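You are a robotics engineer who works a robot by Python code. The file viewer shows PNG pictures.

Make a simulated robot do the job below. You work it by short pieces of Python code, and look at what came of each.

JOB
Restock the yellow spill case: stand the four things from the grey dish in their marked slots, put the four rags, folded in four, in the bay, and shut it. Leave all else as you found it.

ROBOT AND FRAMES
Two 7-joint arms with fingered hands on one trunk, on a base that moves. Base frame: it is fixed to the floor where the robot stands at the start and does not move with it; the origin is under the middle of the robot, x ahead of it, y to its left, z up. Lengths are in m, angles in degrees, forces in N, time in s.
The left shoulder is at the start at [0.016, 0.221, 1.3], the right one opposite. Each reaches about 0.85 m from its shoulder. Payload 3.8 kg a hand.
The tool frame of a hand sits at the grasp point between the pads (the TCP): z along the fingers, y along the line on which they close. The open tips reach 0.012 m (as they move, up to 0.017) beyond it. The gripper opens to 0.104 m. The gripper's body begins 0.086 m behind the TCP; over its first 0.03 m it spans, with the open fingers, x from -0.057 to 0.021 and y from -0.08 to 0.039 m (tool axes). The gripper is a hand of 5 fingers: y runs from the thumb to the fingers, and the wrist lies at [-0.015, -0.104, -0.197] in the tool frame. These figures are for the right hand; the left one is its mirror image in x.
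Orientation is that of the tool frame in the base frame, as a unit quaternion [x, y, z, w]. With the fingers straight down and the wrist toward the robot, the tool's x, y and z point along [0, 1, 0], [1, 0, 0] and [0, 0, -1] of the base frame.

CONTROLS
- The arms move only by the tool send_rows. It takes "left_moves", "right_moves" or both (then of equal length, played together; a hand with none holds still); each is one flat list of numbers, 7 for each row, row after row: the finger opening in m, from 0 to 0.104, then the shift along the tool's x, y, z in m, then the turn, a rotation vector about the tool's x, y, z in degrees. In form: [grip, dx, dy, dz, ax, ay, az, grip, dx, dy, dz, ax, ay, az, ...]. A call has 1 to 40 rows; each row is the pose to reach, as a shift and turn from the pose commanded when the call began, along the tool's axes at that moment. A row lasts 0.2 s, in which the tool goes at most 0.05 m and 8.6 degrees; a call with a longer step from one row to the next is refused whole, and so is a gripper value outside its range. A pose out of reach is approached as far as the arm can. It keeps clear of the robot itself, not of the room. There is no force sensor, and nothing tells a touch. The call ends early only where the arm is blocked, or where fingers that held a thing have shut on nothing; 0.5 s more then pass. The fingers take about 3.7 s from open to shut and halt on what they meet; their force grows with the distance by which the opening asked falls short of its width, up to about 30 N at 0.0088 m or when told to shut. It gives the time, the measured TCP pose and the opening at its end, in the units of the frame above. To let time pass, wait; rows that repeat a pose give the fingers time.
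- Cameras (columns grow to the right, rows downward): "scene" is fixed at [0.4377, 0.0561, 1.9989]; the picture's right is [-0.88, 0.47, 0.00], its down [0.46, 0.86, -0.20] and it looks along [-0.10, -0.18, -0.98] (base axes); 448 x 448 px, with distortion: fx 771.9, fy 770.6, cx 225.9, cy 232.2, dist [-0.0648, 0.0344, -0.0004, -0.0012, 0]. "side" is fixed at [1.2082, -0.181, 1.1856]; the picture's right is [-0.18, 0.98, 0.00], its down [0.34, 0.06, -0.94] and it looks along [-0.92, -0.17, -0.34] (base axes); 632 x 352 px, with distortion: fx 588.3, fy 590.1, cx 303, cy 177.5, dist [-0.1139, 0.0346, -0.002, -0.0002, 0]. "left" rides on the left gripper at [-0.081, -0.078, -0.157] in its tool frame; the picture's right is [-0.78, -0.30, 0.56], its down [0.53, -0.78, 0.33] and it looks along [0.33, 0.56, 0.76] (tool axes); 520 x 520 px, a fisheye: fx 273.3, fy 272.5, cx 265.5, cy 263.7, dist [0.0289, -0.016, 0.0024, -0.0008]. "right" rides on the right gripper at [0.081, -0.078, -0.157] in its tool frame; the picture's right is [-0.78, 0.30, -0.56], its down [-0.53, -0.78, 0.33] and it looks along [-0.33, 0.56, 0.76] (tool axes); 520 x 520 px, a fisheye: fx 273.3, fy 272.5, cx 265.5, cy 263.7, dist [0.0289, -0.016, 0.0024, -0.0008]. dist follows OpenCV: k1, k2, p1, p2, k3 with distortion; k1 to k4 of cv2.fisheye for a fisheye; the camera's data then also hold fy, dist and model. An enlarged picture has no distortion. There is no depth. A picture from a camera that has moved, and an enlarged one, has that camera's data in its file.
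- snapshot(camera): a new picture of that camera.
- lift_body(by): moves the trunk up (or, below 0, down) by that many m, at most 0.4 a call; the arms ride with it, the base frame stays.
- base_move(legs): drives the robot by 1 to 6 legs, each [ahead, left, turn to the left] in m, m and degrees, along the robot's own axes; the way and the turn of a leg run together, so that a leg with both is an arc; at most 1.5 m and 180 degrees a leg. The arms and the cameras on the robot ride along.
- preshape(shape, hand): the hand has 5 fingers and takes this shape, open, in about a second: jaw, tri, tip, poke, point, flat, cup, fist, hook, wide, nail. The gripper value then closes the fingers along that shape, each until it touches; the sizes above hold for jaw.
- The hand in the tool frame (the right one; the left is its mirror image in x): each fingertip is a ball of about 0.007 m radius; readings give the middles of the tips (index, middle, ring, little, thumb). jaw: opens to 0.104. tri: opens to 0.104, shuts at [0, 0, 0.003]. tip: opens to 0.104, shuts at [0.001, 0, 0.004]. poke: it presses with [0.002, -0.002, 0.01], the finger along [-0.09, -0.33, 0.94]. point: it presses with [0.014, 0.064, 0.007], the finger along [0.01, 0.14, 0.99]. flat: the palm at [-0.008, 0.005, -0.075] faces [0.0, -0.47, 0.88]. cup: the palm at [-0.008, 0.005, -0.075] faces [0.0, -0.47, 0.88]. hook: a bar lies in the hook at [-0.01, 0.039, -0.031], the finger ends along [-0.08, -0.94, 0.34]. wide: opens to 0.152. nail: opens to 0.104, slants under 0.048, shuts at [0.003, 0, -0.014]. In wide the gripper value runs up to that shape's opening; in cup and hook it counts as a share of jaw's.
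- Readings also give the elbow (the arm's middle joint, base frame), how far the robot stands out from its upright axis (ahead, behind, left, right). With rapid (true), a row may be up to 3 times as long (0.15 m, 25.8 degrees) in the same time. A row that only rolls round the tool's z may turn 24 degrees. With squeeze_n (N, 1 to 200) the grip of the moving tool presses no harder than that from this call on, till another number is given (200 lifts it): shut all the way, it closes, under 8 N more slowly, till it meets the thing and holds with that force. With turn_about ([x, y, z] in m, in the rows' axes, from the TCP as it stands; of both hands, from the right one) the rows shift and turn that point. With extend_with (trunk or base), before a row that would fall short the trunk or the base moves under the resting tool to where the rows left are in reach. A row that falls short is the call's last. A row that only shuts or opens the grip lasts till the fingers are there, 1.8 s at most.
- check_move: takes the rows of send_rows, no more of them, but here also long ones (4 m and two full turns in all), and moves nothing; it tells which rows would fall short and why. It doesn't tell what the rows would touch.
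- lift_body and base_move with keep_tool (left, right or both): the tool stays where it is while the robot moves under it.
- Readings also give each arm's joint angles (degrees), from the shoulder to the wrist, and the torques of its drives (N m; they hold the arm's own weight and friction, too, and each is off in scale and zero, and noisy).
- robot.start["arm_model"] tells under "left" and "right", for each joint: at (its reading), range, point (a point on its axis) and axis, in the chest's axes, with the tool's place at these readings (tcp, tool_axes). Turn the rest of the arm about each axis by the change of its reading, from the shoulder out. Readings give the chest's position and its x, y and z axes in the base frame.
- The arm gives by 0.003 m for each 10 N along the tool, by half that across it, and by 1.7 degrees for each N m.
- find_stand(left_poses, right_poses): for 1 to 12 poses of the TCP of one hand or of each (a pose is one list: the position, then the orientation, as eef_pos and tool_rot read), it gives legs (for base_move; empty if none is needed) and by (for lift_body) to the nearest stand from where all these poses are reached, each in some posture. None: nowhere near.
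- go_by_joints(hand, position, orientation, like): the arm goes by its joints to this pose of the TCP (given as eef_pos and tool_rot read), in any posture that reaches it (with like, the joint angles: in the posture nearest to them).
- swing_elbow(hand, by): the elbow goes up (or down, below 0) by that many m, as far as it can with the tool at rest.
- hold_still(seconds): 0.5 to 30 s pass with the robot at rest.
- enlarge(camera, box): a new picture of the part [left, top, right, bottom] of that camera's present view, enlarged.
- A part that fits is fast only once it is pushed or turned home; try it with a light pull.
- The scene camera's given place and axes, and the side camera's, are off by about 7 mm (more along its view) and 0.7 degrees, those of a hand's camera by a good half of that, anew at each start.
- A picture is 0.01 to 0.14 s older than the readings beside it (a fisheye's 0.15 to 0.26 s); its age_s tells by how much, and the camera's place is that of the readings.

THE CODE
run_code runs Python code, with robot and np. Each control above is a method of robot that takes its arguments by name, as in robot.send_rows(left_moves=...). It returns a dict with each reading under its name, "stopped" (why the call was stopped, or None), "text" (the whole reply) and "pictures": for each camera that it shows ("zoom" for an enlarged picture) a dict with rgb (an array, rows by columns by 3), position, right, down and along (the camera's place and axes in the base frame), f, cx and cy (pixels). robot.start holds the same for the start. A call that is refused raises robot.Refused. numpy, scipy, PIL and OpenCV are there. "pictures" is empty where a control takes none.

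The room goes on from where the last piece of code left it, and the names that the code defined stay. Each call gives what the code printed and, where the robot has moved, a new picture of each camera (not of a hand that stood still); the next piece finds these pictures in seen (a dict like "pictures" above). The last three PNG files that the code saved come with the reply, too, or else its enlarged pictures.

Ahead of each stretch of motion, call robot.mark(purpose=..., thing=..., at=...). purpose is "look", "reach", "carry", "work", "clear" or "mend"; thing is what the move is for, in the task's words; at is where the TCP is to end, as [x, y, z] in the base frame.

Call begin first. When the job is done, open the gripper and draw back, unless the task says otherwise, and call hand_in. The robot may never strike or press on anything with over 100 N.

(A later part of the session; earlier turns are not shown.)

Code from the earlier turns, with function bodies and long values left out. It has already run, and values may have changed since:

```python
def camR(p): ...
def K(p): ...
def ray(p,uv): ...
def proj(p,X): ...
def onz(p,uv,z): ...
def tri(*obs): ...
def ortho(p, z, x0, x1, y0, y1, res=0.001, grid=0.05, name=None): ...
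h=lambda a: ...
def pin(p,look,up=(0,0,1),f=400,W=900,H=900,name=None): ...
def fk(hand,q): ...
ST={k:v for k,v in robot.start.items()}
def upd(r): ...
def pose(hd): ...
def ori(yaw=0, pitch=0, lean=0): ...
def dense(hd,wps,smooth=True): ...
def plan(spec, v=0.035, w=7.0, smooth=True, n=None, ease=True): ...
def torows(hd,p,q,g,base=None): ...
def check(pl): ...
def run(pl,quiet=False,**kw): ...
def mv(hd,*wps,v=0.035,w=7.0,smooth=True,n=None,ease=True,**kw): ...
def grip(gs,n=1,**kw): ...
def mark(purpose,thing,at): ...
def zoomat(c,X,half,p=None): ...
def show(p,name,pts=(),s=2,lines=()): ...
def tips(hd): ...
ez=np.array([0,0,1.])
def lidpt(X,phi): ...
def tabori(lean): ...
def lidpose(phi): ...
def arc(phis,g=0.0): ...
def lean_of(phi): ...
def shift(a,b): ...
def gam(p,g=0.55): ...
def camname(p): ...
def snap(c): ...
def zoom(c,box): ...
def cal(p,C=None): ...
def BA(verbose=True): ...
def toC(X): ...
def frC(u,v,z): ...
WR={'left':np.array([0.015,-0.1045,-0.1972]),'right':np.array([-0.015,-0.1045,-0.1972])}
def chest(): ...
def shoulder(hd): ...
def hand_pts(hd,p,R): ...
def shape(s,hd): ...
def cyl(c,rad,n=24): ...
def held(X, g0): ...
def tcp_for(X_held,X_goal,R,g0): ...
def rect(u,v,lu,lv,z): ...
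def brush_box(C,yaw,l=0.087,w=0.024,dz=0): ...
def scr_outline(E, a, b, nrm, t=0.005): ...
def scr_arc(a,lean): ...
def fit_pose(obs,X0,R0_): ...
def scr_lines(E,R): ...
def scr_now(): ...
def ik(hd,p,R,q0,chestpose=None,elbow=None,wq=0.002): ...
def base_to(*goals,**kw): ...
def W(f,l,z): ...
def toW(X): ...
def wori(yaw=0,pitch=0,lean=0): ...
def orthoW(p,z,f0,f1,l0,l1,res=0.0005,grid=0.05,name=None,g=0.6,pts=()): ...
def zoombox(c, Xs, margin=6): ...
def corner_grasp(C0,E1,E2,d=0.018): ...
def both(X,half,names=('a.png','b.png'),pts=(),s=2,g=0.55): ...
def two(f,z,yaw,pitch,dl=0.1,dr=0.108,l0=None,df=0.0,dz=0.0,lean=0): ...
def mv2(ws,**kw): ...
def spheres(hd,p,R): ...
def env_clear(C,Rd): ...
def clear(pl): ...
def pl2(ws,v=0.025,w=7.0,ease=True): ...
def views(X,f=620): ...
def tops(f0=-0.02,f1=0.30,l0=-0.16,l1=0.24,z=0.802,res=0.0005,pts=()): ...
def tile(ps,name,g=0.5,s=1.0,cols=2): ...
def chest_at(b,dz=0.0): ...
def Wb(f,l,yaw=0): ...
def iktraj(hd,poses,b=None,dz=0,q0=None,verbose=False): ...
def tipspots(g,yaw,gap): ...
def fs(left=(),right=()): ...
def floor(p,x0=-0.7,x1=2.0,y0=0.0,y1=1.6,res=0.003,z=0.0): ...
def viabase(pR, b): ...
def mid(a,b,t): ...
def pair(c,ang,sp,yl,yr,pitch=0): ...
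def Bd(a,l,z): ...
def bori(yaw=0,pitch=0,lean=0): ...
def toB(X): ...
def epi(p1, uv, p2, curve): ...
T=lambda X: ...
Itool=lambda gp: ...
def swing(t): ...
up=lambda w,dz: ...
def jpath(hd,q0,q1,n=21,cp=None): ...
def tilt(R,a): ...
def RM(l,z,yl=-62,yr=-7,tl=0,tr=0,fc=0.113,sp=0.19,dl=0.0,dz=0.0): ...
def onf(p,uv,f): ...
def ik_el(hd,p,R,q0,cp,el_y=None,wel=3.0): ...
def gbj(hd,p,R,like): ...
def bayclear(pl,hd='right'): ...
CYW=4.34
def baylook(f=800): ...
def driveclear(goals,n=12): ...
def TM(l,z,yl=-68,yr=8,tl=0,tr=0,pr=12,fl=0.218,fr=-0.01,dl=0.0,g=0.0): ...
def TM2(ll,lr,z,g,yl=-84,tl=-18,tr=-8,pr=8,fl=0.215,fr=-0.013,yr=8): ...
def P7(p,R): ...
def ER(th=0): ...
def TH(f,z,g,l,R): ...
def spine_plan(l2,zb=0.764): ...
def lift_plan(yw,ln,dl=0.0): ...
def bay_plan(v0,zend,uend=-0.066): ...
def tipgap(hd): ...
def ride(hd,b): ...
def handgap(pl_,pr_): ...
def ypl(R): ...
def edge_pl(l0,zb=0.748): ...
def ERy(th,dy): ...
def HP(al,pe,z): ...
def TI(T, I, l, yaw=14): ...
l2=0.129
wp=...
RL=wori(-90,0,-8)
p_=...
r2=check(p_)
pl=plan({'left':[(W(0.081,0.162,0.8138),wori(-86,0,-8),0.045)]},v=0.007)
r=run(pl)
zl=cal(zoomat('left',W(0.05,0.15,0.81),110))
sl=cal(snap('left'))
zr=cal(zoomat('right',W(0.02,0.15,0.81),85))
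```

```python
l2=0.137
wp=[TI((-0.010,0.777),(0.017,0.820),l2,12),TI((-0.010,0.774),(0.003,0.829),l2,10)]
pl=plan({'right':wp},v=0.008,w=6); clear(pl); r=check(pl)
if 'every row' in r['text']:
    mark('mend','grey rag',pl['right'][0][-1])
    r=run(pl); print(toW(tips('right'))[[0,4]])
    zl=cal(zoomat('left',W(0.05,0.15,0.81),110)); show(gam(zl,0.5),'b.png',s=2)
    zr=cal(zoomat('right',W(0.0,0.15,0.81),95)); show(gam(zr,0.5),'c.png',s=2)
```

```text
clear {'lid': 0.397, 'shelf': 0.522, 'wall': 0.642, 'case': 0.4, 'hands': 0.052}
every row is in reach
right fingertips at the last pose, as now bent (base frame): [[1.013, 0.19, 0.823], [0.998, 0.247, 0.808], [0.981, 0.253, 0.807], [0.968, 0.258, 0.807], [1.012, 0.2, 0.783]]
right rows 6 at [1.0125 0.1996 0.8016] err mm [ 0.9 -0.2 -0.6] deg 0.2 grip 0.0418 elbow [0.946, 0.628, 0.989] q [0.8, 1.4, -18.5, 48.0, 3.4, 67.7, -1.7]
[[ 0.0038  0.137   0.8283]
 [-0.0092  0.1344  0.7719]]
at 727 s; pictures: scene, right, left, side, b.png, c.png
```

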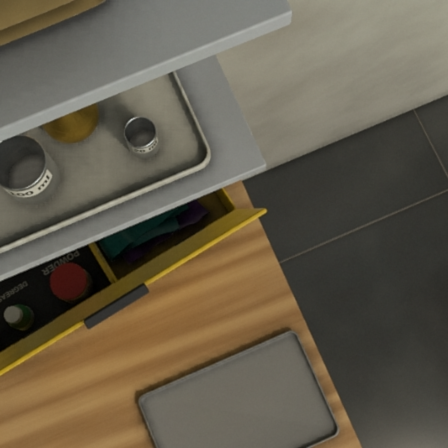

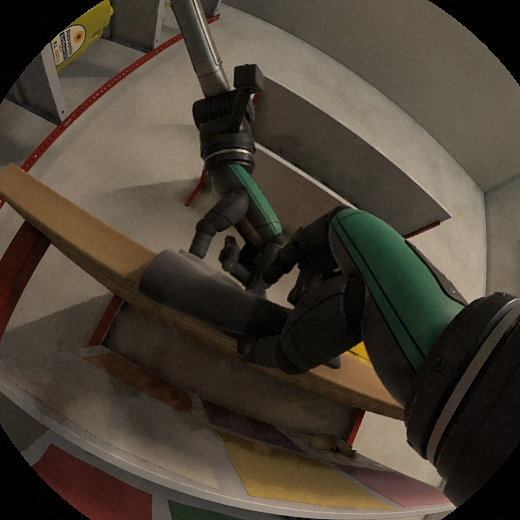

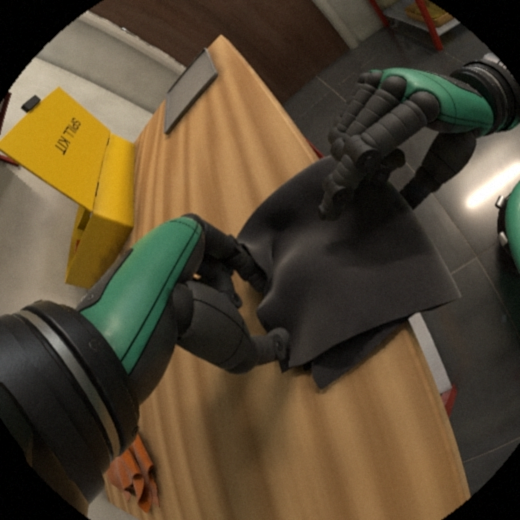

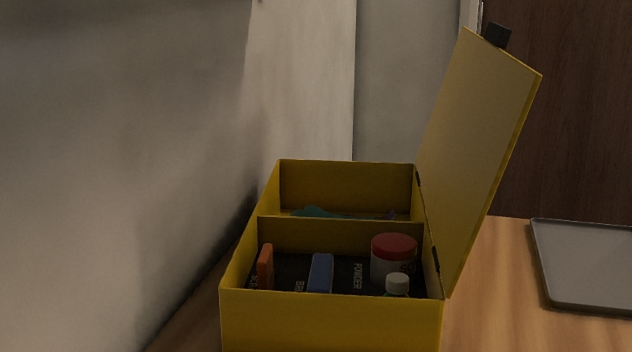

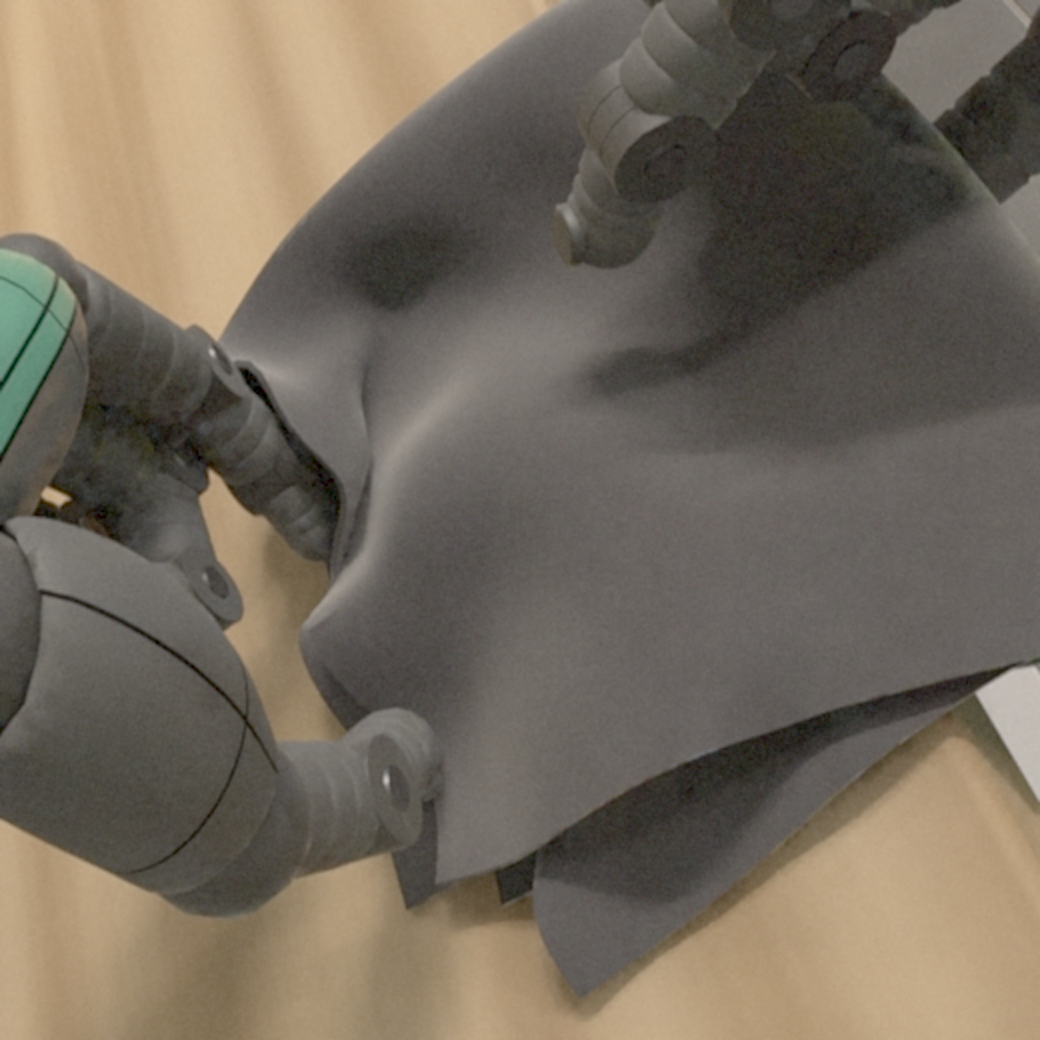

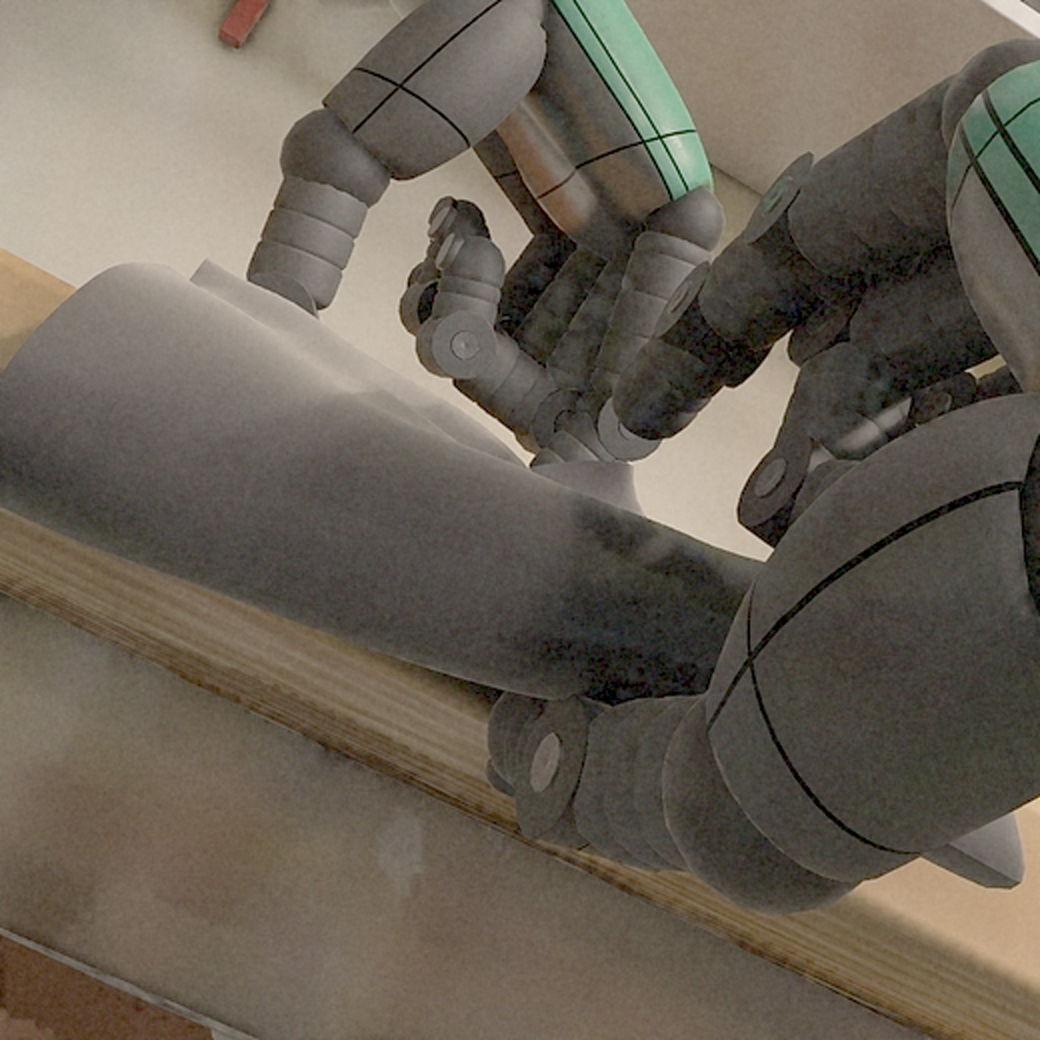

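```python
wp=[TI((-0.009,0.786),(0.0,0.829),l2,7),TI((-0.008,0.798),(-0.001,0.831),l2,3)]
pl=plan({'right':wp},v=0.007,w=5); r=check(pl)
if 'every row' in r['text']:
    mark('reach','grey rag',pl['right'][0][-1])
    r=run(pl); print(toW(tips('right'))[[0,4]])
    r=grip({'right':0.0},squeeze_n=10); print(tipgap('right'),toW(tips('right'))[[0,4]],toW(pose('right')[0]),ypl(pose('right')[1]))
    pl=plan({'left':[(W(0.084,0.163,0.835),wori(-86,0,-8),0.045),(W(0.095,0.24,0.915),wori(-78,0,-4),0.04),(W(0.085,0.40,0.96),wori(-62,3,0),0.033)]},v=[0.012,0.03,0.04],w=8); clear(pl); r=check(pl)
    if 'every row' in r['text'] and tipgap('right')>0.012:
        mark('clear','grey rag',pl['left'][0][-1])
        r=run(pl)
        zl=cal(zoomat('left',W(0.03,0.14,0.815),55)); show(gam(zl,0.5),'b.png',s=2)
        sl=cal(snap('left')); orthoW(sl,0.808,-0.08,0.20,0.0,0.28,res=0.0004,grid=0.02,name='a.png')
        zr=cal(zoomat('right',W(0.0,0.15,0.81),95)); show(gam(zr,0.5),'c.png',s=2)
```

```text
every row is in reach
right fingertips at the last pose, as now bent (base frame): [[1.012, 0.191, 0.842], [1.005, 0.248, 0.82], [0.988, 0.256, 0.818], [0.977, 0.264, 0.819], [1.012, 0.203, 0.786]]
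right rows 5 at [1.0114 0.2017 0.8151] err mm [-1.6  0.6 -0. ] deg 0.2 grip 0.0238 elbow [0.9601, 0.6373, 0.9892] q [-1.3, -1.0, -18.2, 50.9, 8.3, 68.6, -8.9]
[[-0.0027  0.1355  0.829 ]
 [-0.0098  0.1334  0.799 ]]
{'right': 0.0}
0.0146 [[-0.0032  0.1363  0.82  ]
 [-0.0064  0.1346  0.8059]] [-0.0093  0.1348  0.815 ] [ 3.2 79.2 -0.1]
clear {'lid': 0.319, 'shelf': 0.252, 'wall': 0.497, 'case': 0.331, 'hands': 0.067}
every row is in reach
left fingertips at the last pose, as now bent (base frame): [[1.249, 0.079, 0.954], [1.28, 0.084, 1.005], [1.29, 0.07, 1.012], [1.296, 0.059, 1.019], [1.293, 0.098, 0.952]]
left rows 11 at [1.2705 0.0896 0.9566] err mm [ 0.6  0.4 -3.4] deg 0.6 grip 0.0347 elbow [1.559, 0.3969, 1.1301] q [39.8, 47.8, -40.7, 91.4, 79.3, -61.5, -33.3]
at 733 s; pictures: scene, right, left, side, b.png, a.png, c.png
```

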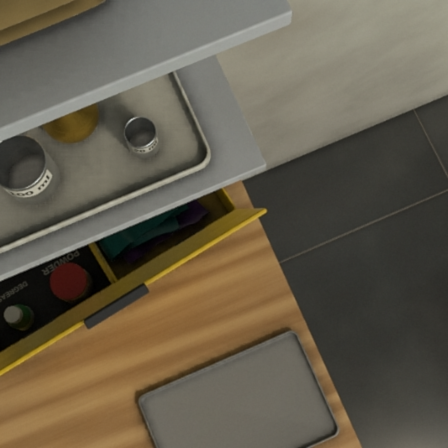

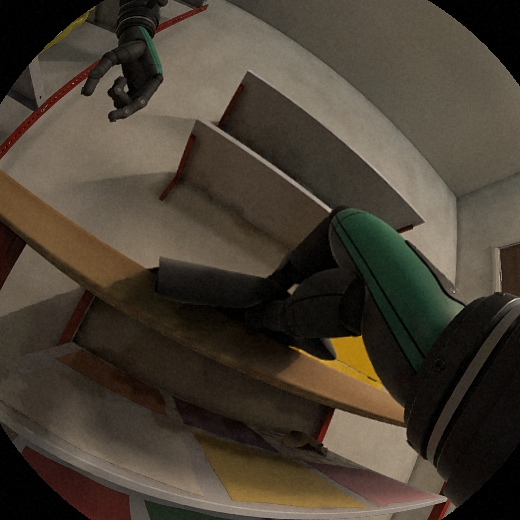

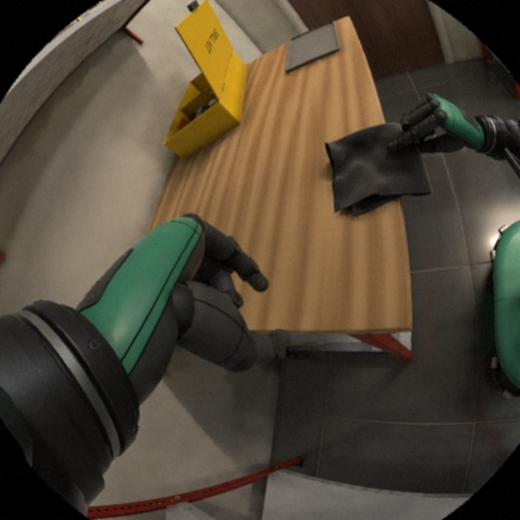

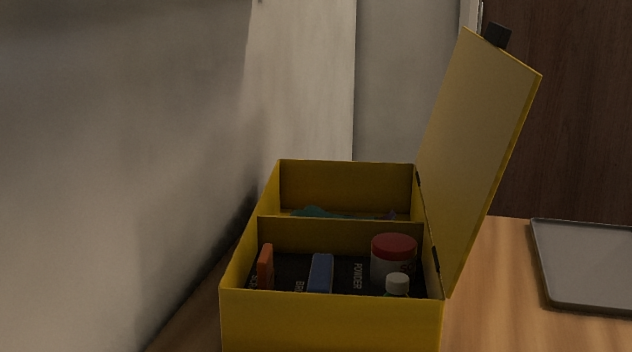

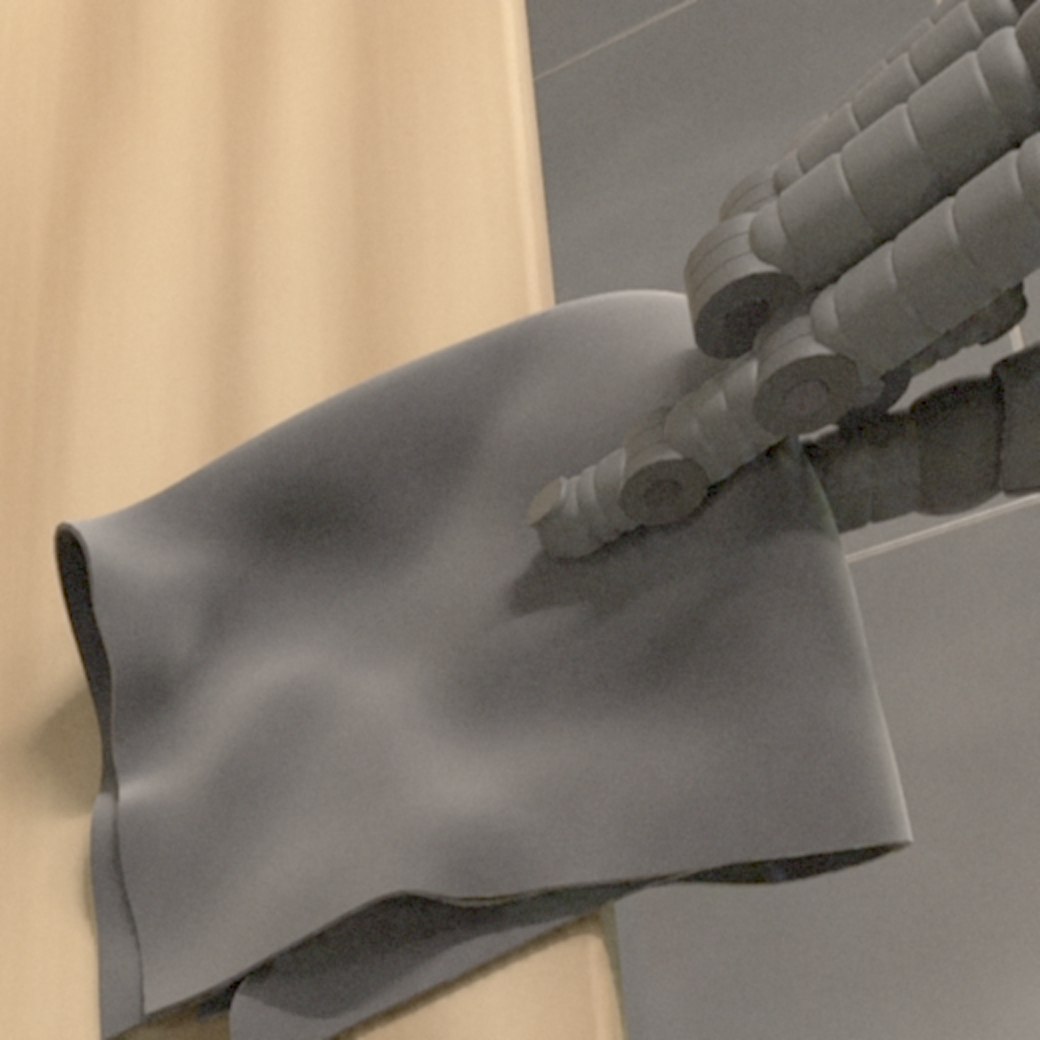

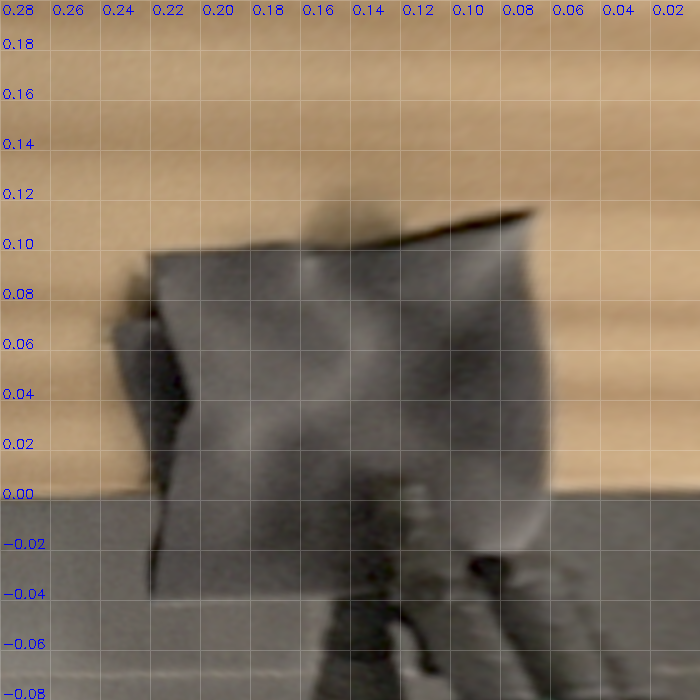

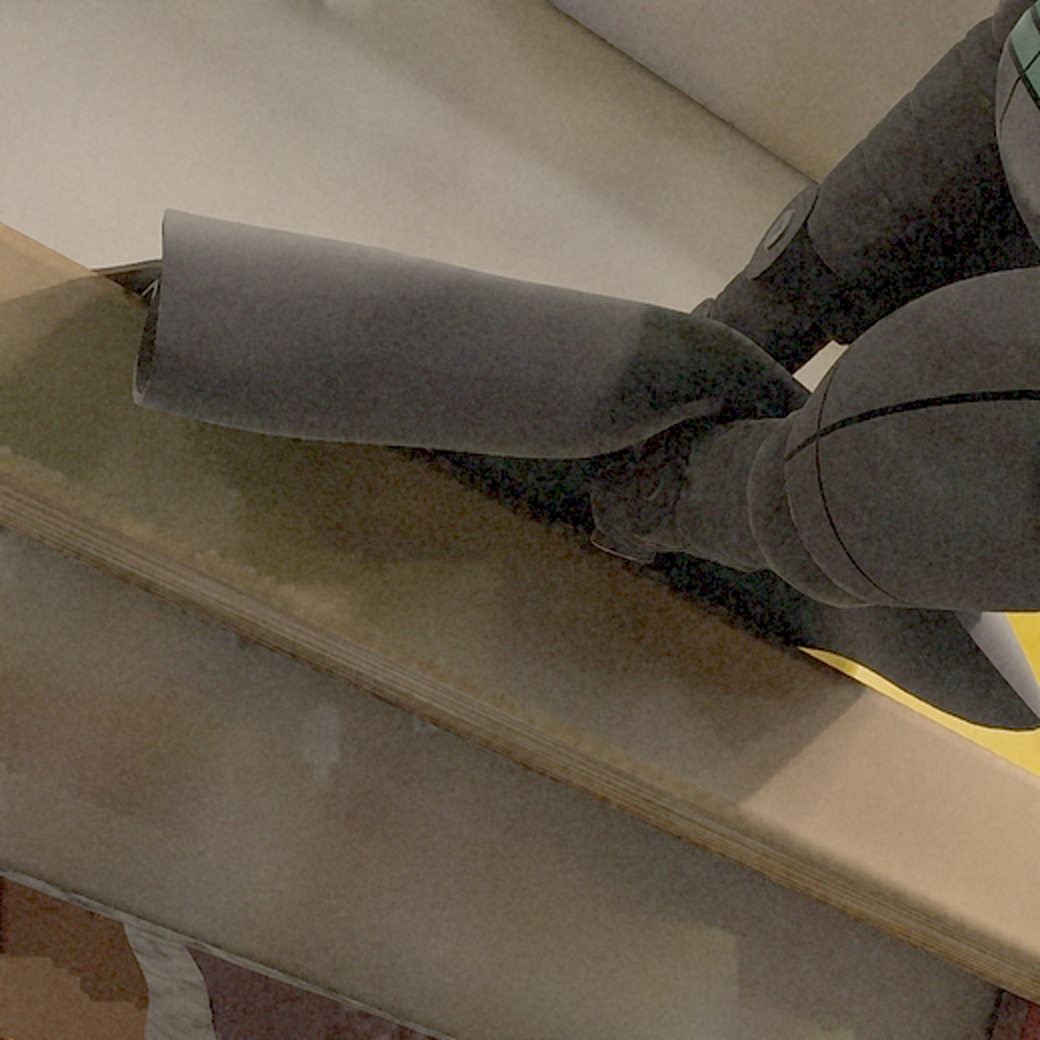

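```python
l2=0.135
pl=lift_plan(11,0); clear(pl); r=check(pl)
if 'every row' in r['text']:
    mark('carry','grey rag',pl['right'][0][-1])
    r=run(pl); print(tipgap('right'),ST['stands out'])
    X=pose('right')[0]-ez*0.04
    zl=cal(zoomat('left',X,32)); show(gam(zl,0.5),'b.png',s=2)
    zr=cal(zoomat('right',X,110)); show(gam(zr,0.5),'a.png',s=2)
    BB=(-0.135,0.087,0); driveclear([(0.33,0.58,-90),BB]); print(toB(pose('left')[0]),toB(pose('right')[0]))
```

```text
clear {'lid': 0.293, 'shelf': 0.396, 'wall': 0.636, 'case': 0.377, 'hands': 0.234}
every row is in reach
right fingertips at the last pose, as now bent (base frame): [[0.755, 0.257, 0.981], [0.748, 0.282, 1.041], [0.732, 0.288, 1.047], [0.72, 0.291, 1.051], [0.755, 0.27, 0.978]]
right rows 15 at [0.7549 0.2643 0.9849] err mm [ 0.2 -1.1 -0.1] deg 0.3 grip 0.0 elbow [0.8021, 0.7231, 1.0371] q [-15.3, 30.1, 19.8, 126.9, 36.8, -62.2, 0.4]
0.0146 [0.58, 0.38, 0.5, 0.44]
{'llid': 0.097, 'lshelf': 0.209, 'lwall': 0.422, 'lcase': 0.184, 'rlid': 0.105, 'rshelf': 0.047, 'rwall': 0.057, 'rcase': 0.088, 'leg': 0.404, 'corner': 0.331}
[0.5128 0.1929 0.9565] [ 0.426  -0.3446  0.9849]
at 738 s; pictures: scene, right, side, b.png, a.png
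```

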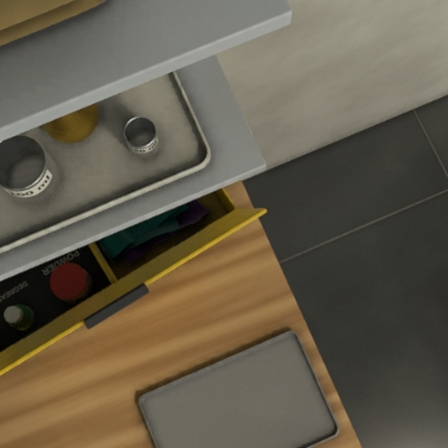

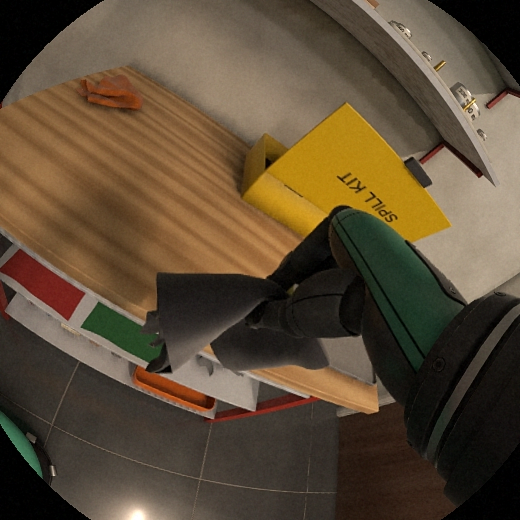

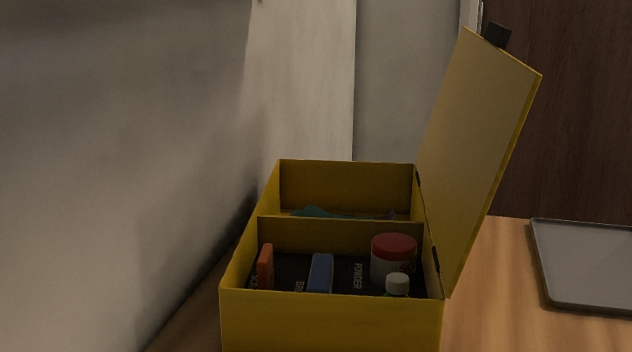

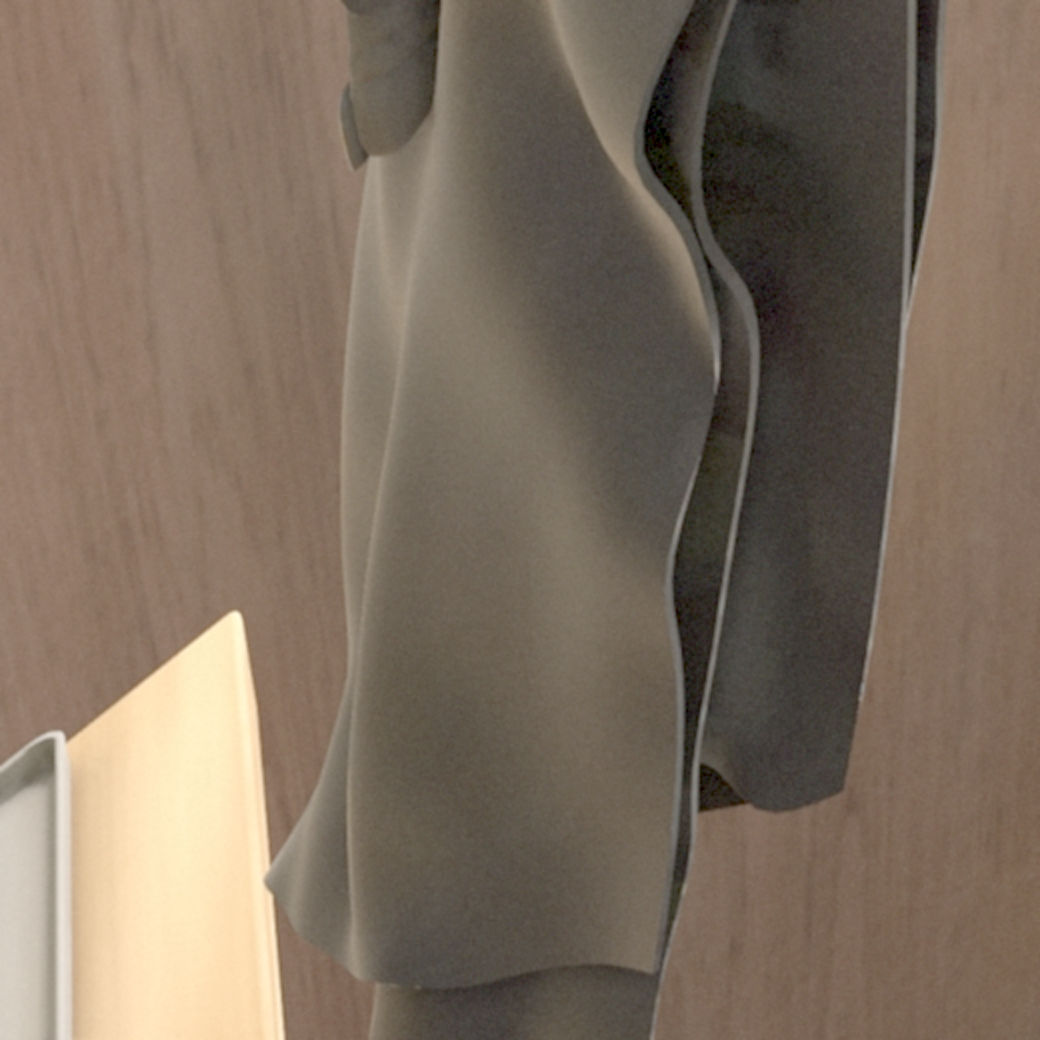

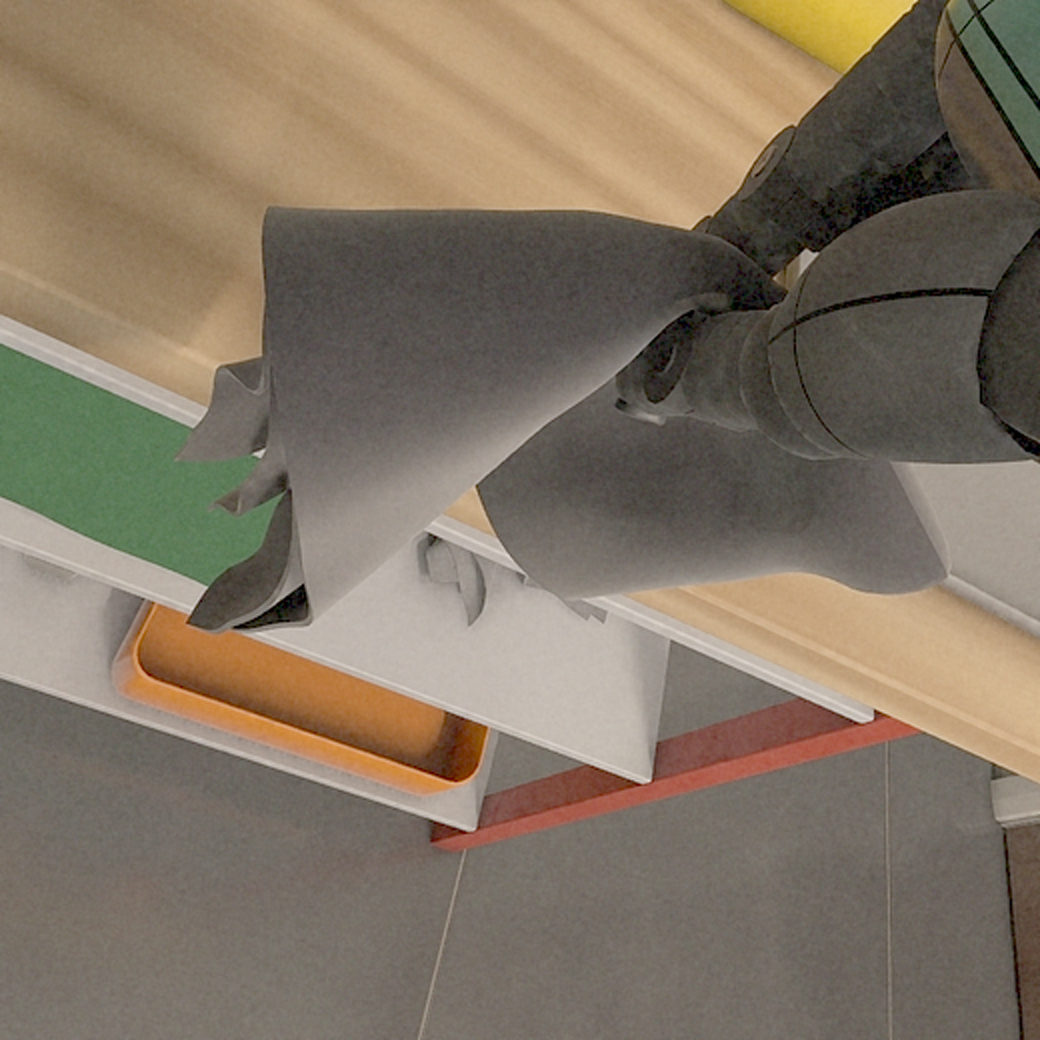

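```python
mark('carry','grey rag',frC(-0.24,0.02,0.985))
r=base_to((0.33,0.58,-90),BB); print(r['stopped'],tipgap('right'),toC(pose('right')[0]),ST['stands out'],ST['right_joint angles'])
qr,zs=baylook(700)
zc=cal(zoom('scene',[60,150,290,330])); show(gam(zc,0.5),'c.png',s=2)
```

```text
base [-0.146, 0.1006, -1.5] R [0.2758, -0.2574, 0.985] L [0.3772, 0.278, 0.9566]
None 0.0146 [-0.2525  0.0207  0.985 ] [0.58, 0.39, 0.5, 0.44] [-15.2, 30.1, 19.8, 126.9, 36.8, -62.3, 0.5]
at 749 s; pictures: scene, right, left, side, a.png, b.png, c.png
```

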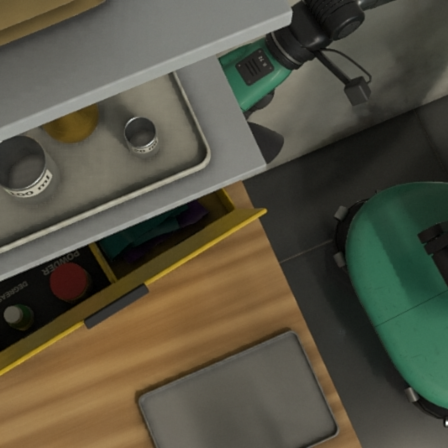

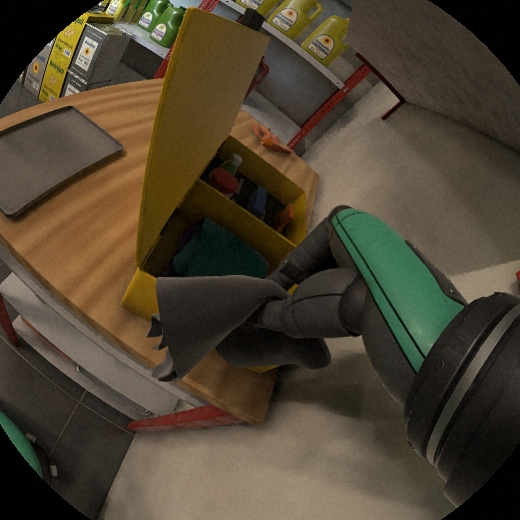

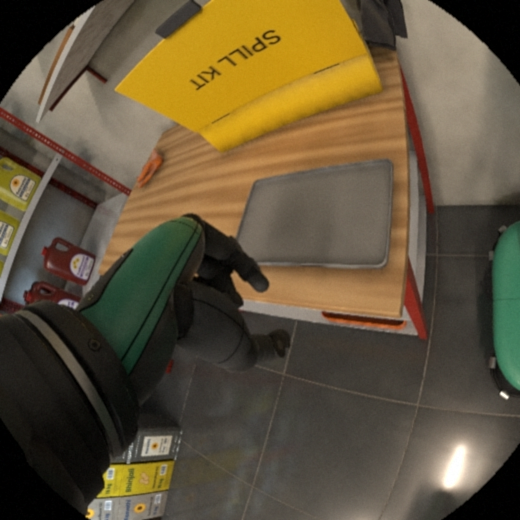

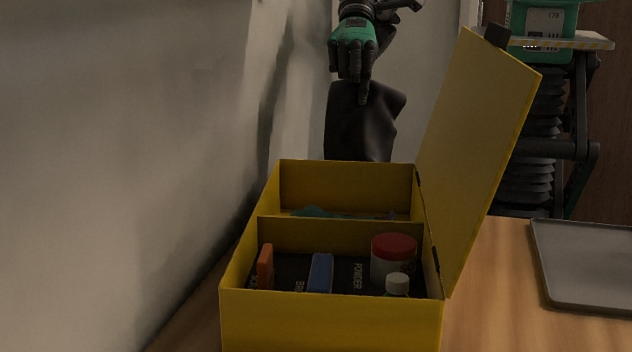

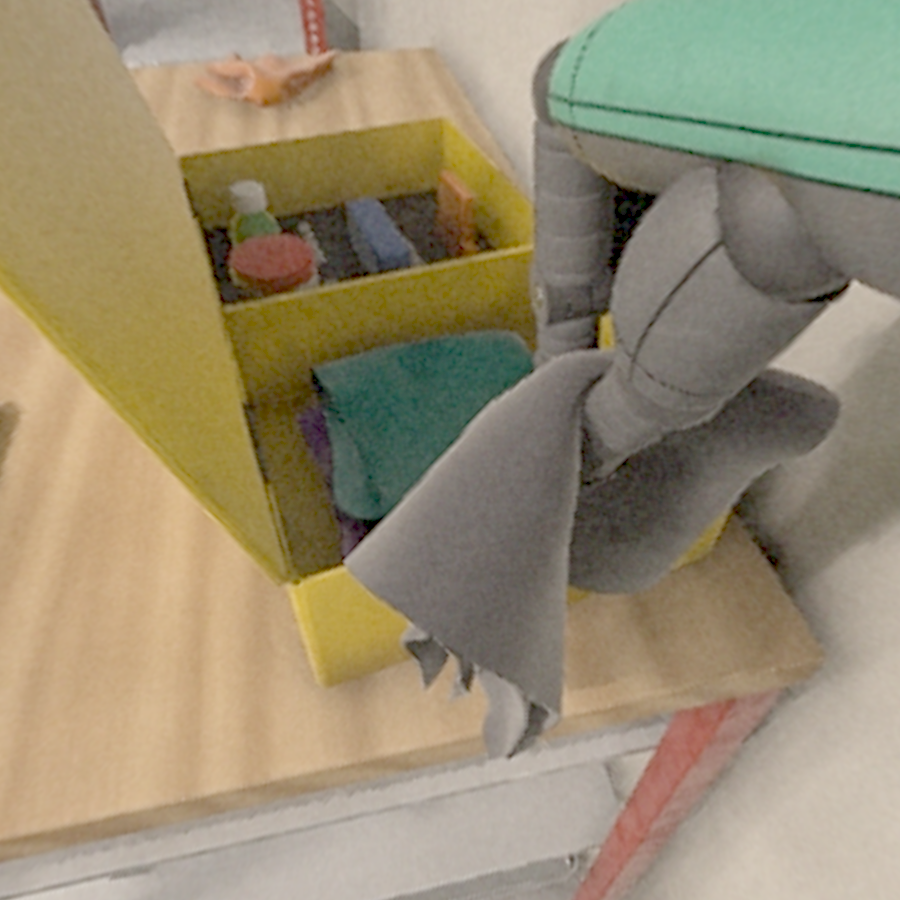

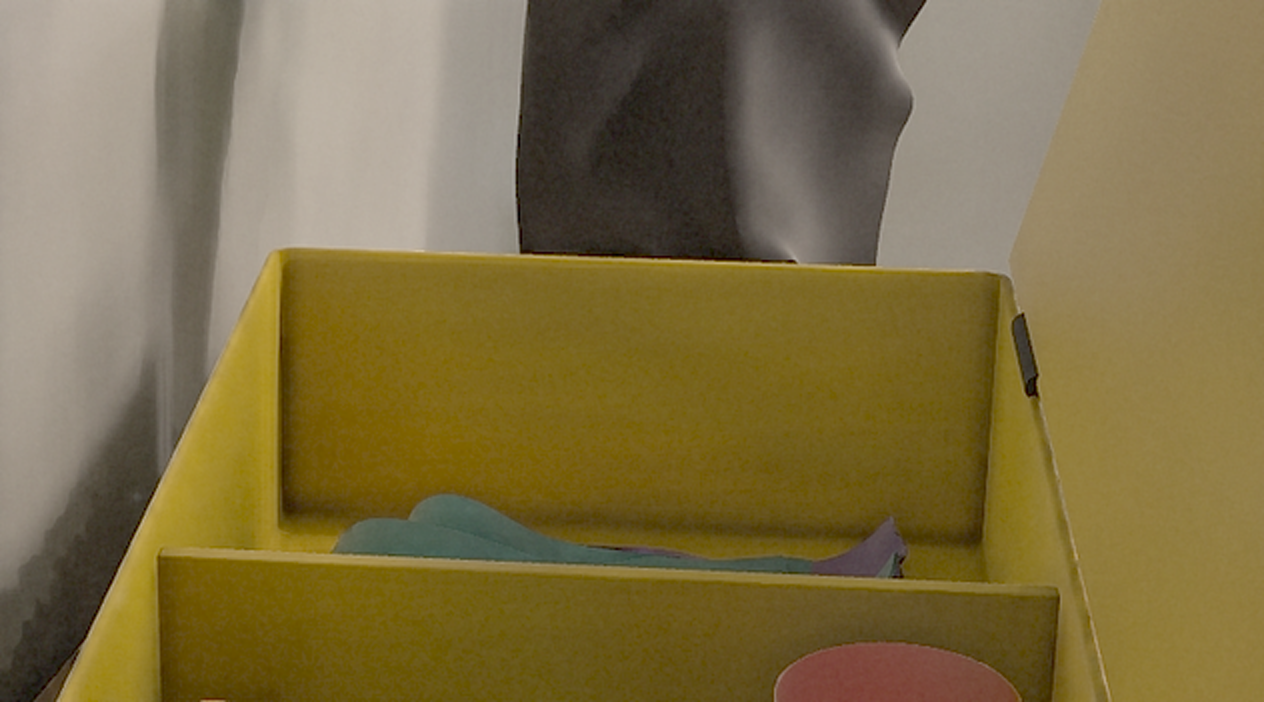

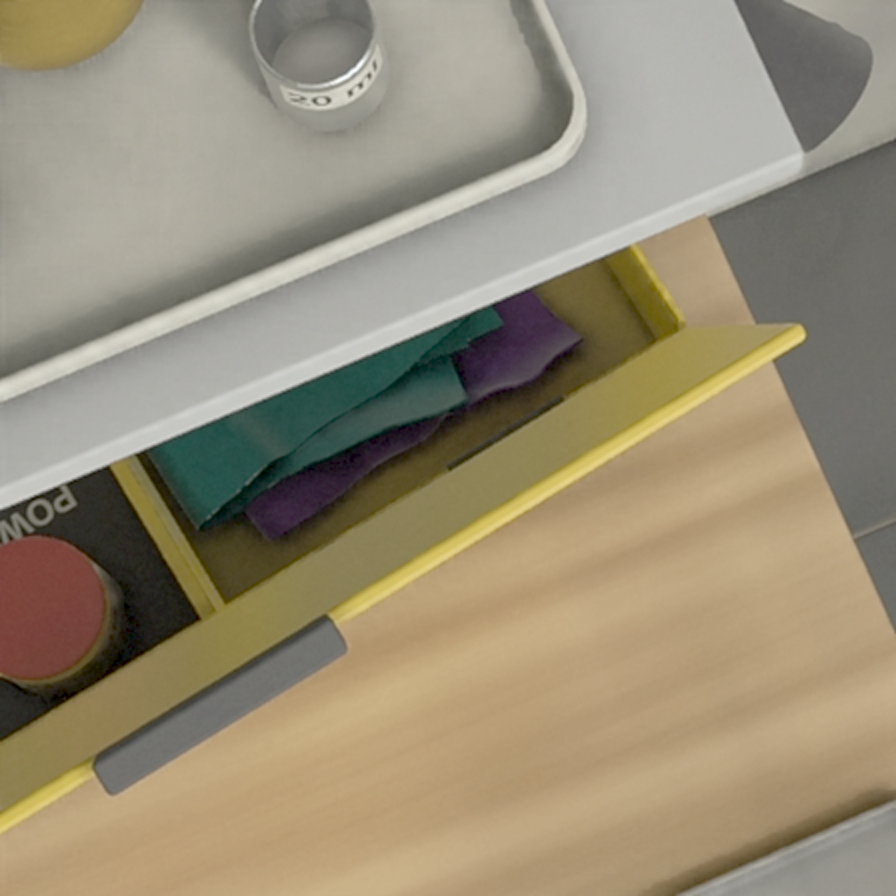

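```python
sr=cal(snap('right')); qr=pin(sr,frC(-0.1,0,0.85)-sr['position'],f=700,W=900,H=900)
show(gam(qr,0.45),'c.png',s=1,lines=[[frC(-0.1995,-0.109,0.892),frC(-0.1995,0.109,0.892),frC(0.1995,0.109,0.892),frC(0.1995,-0.109,0.892),frC(-0.1995,-0.109,0.892)],[frC(0,-0.107,0.88),frC(0,0.107,0.88)]])
pl=bay_plan(-0.002,0.868,-0.066); o=bayclear(pl); r=check(pl)
```

```text
{'lid': 0.037, 'shelf': 0.047, 'wall': 0.044, 'near': 0.055, 'div': 0.025, 'sides': 0.051}
every row is in reach
right fingertips at the last pose, as now bent (base frame): [[0.469, -0.266, 0.863], [0.46, -0.275, 0.927], [0.458, -0.292, 0.934], [0.458, -0.305, 0.938], [0.456, -0.268, 0.863]]
at 749 s; pictures: scene, side, c.png
```

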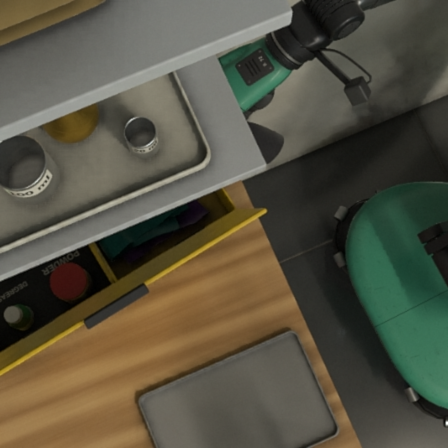

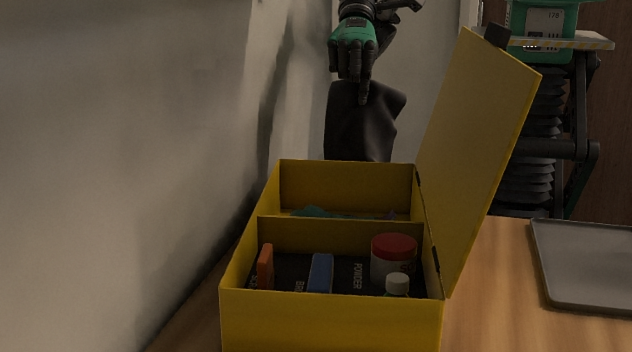

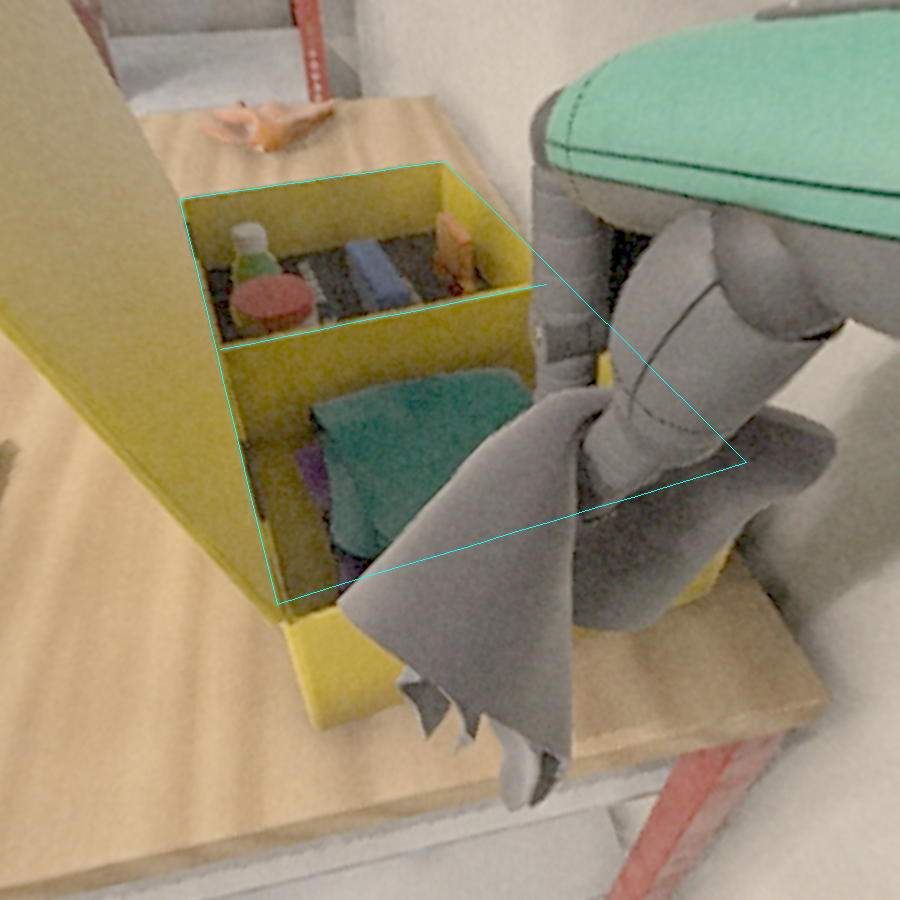

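```python
pl=plan({'right':[(frC(-0.215,0.006,0.975),ori(CYW-3,14),0.0),(frC(-0.175,-0.002,0.958),ori(CYW-5,13),0.0),(frC(-0.128,-0.002,0.927),ori(CYW-6,8),0.0),(frC(-0.092,-0.002,0.895),ori(CYW-7,2),0.0),(frC(-0.068,-0.002,0.868),ori(CYW-8,-5),0.0)]},v=0.016)
o=bayclear(pl); r=check(pl)
if 'every row' in r['text'] and min(o.values())>0.012:
    mark('carry','grey rag',pl['right'][0][-1])
    r=run(pl); print(tipgap('right')); qr,zs=baylook(750)
    zc=cal(zoom('scene',[60,150,290,330])); show(gam(zc,0.5),'c.png',s=2)
```

```text
{'lid': 0.032, 'shelf': 0.047, 'wall': 0.054, 'near': 0.054, 'div': 0.022, 'sides': 0.047}
every row is in reach
right fingertips at the last pose, as now bent (base frame): [[0.467, -0.267, 0.862], [0.464, -0.275, 0.927], [0.46, -0.292, 0.934], [0.459, -0.304, 0.938], [0.453, -0.267, 0.863]]
right rows 16 at [ 0.4612 -0.2665  0.8682] err mm [-0.3 -0.5  0.2] deg 0.3 grip 0.0 elbow [0.0471, -0.2331, 1.0802] q [38.1, 22.3, -9.8, 58.4, 24.7, -61.8, -2.1]
0.0146
at 753 s; pictures: scene, right, side, a.png, b.png, c.png
```

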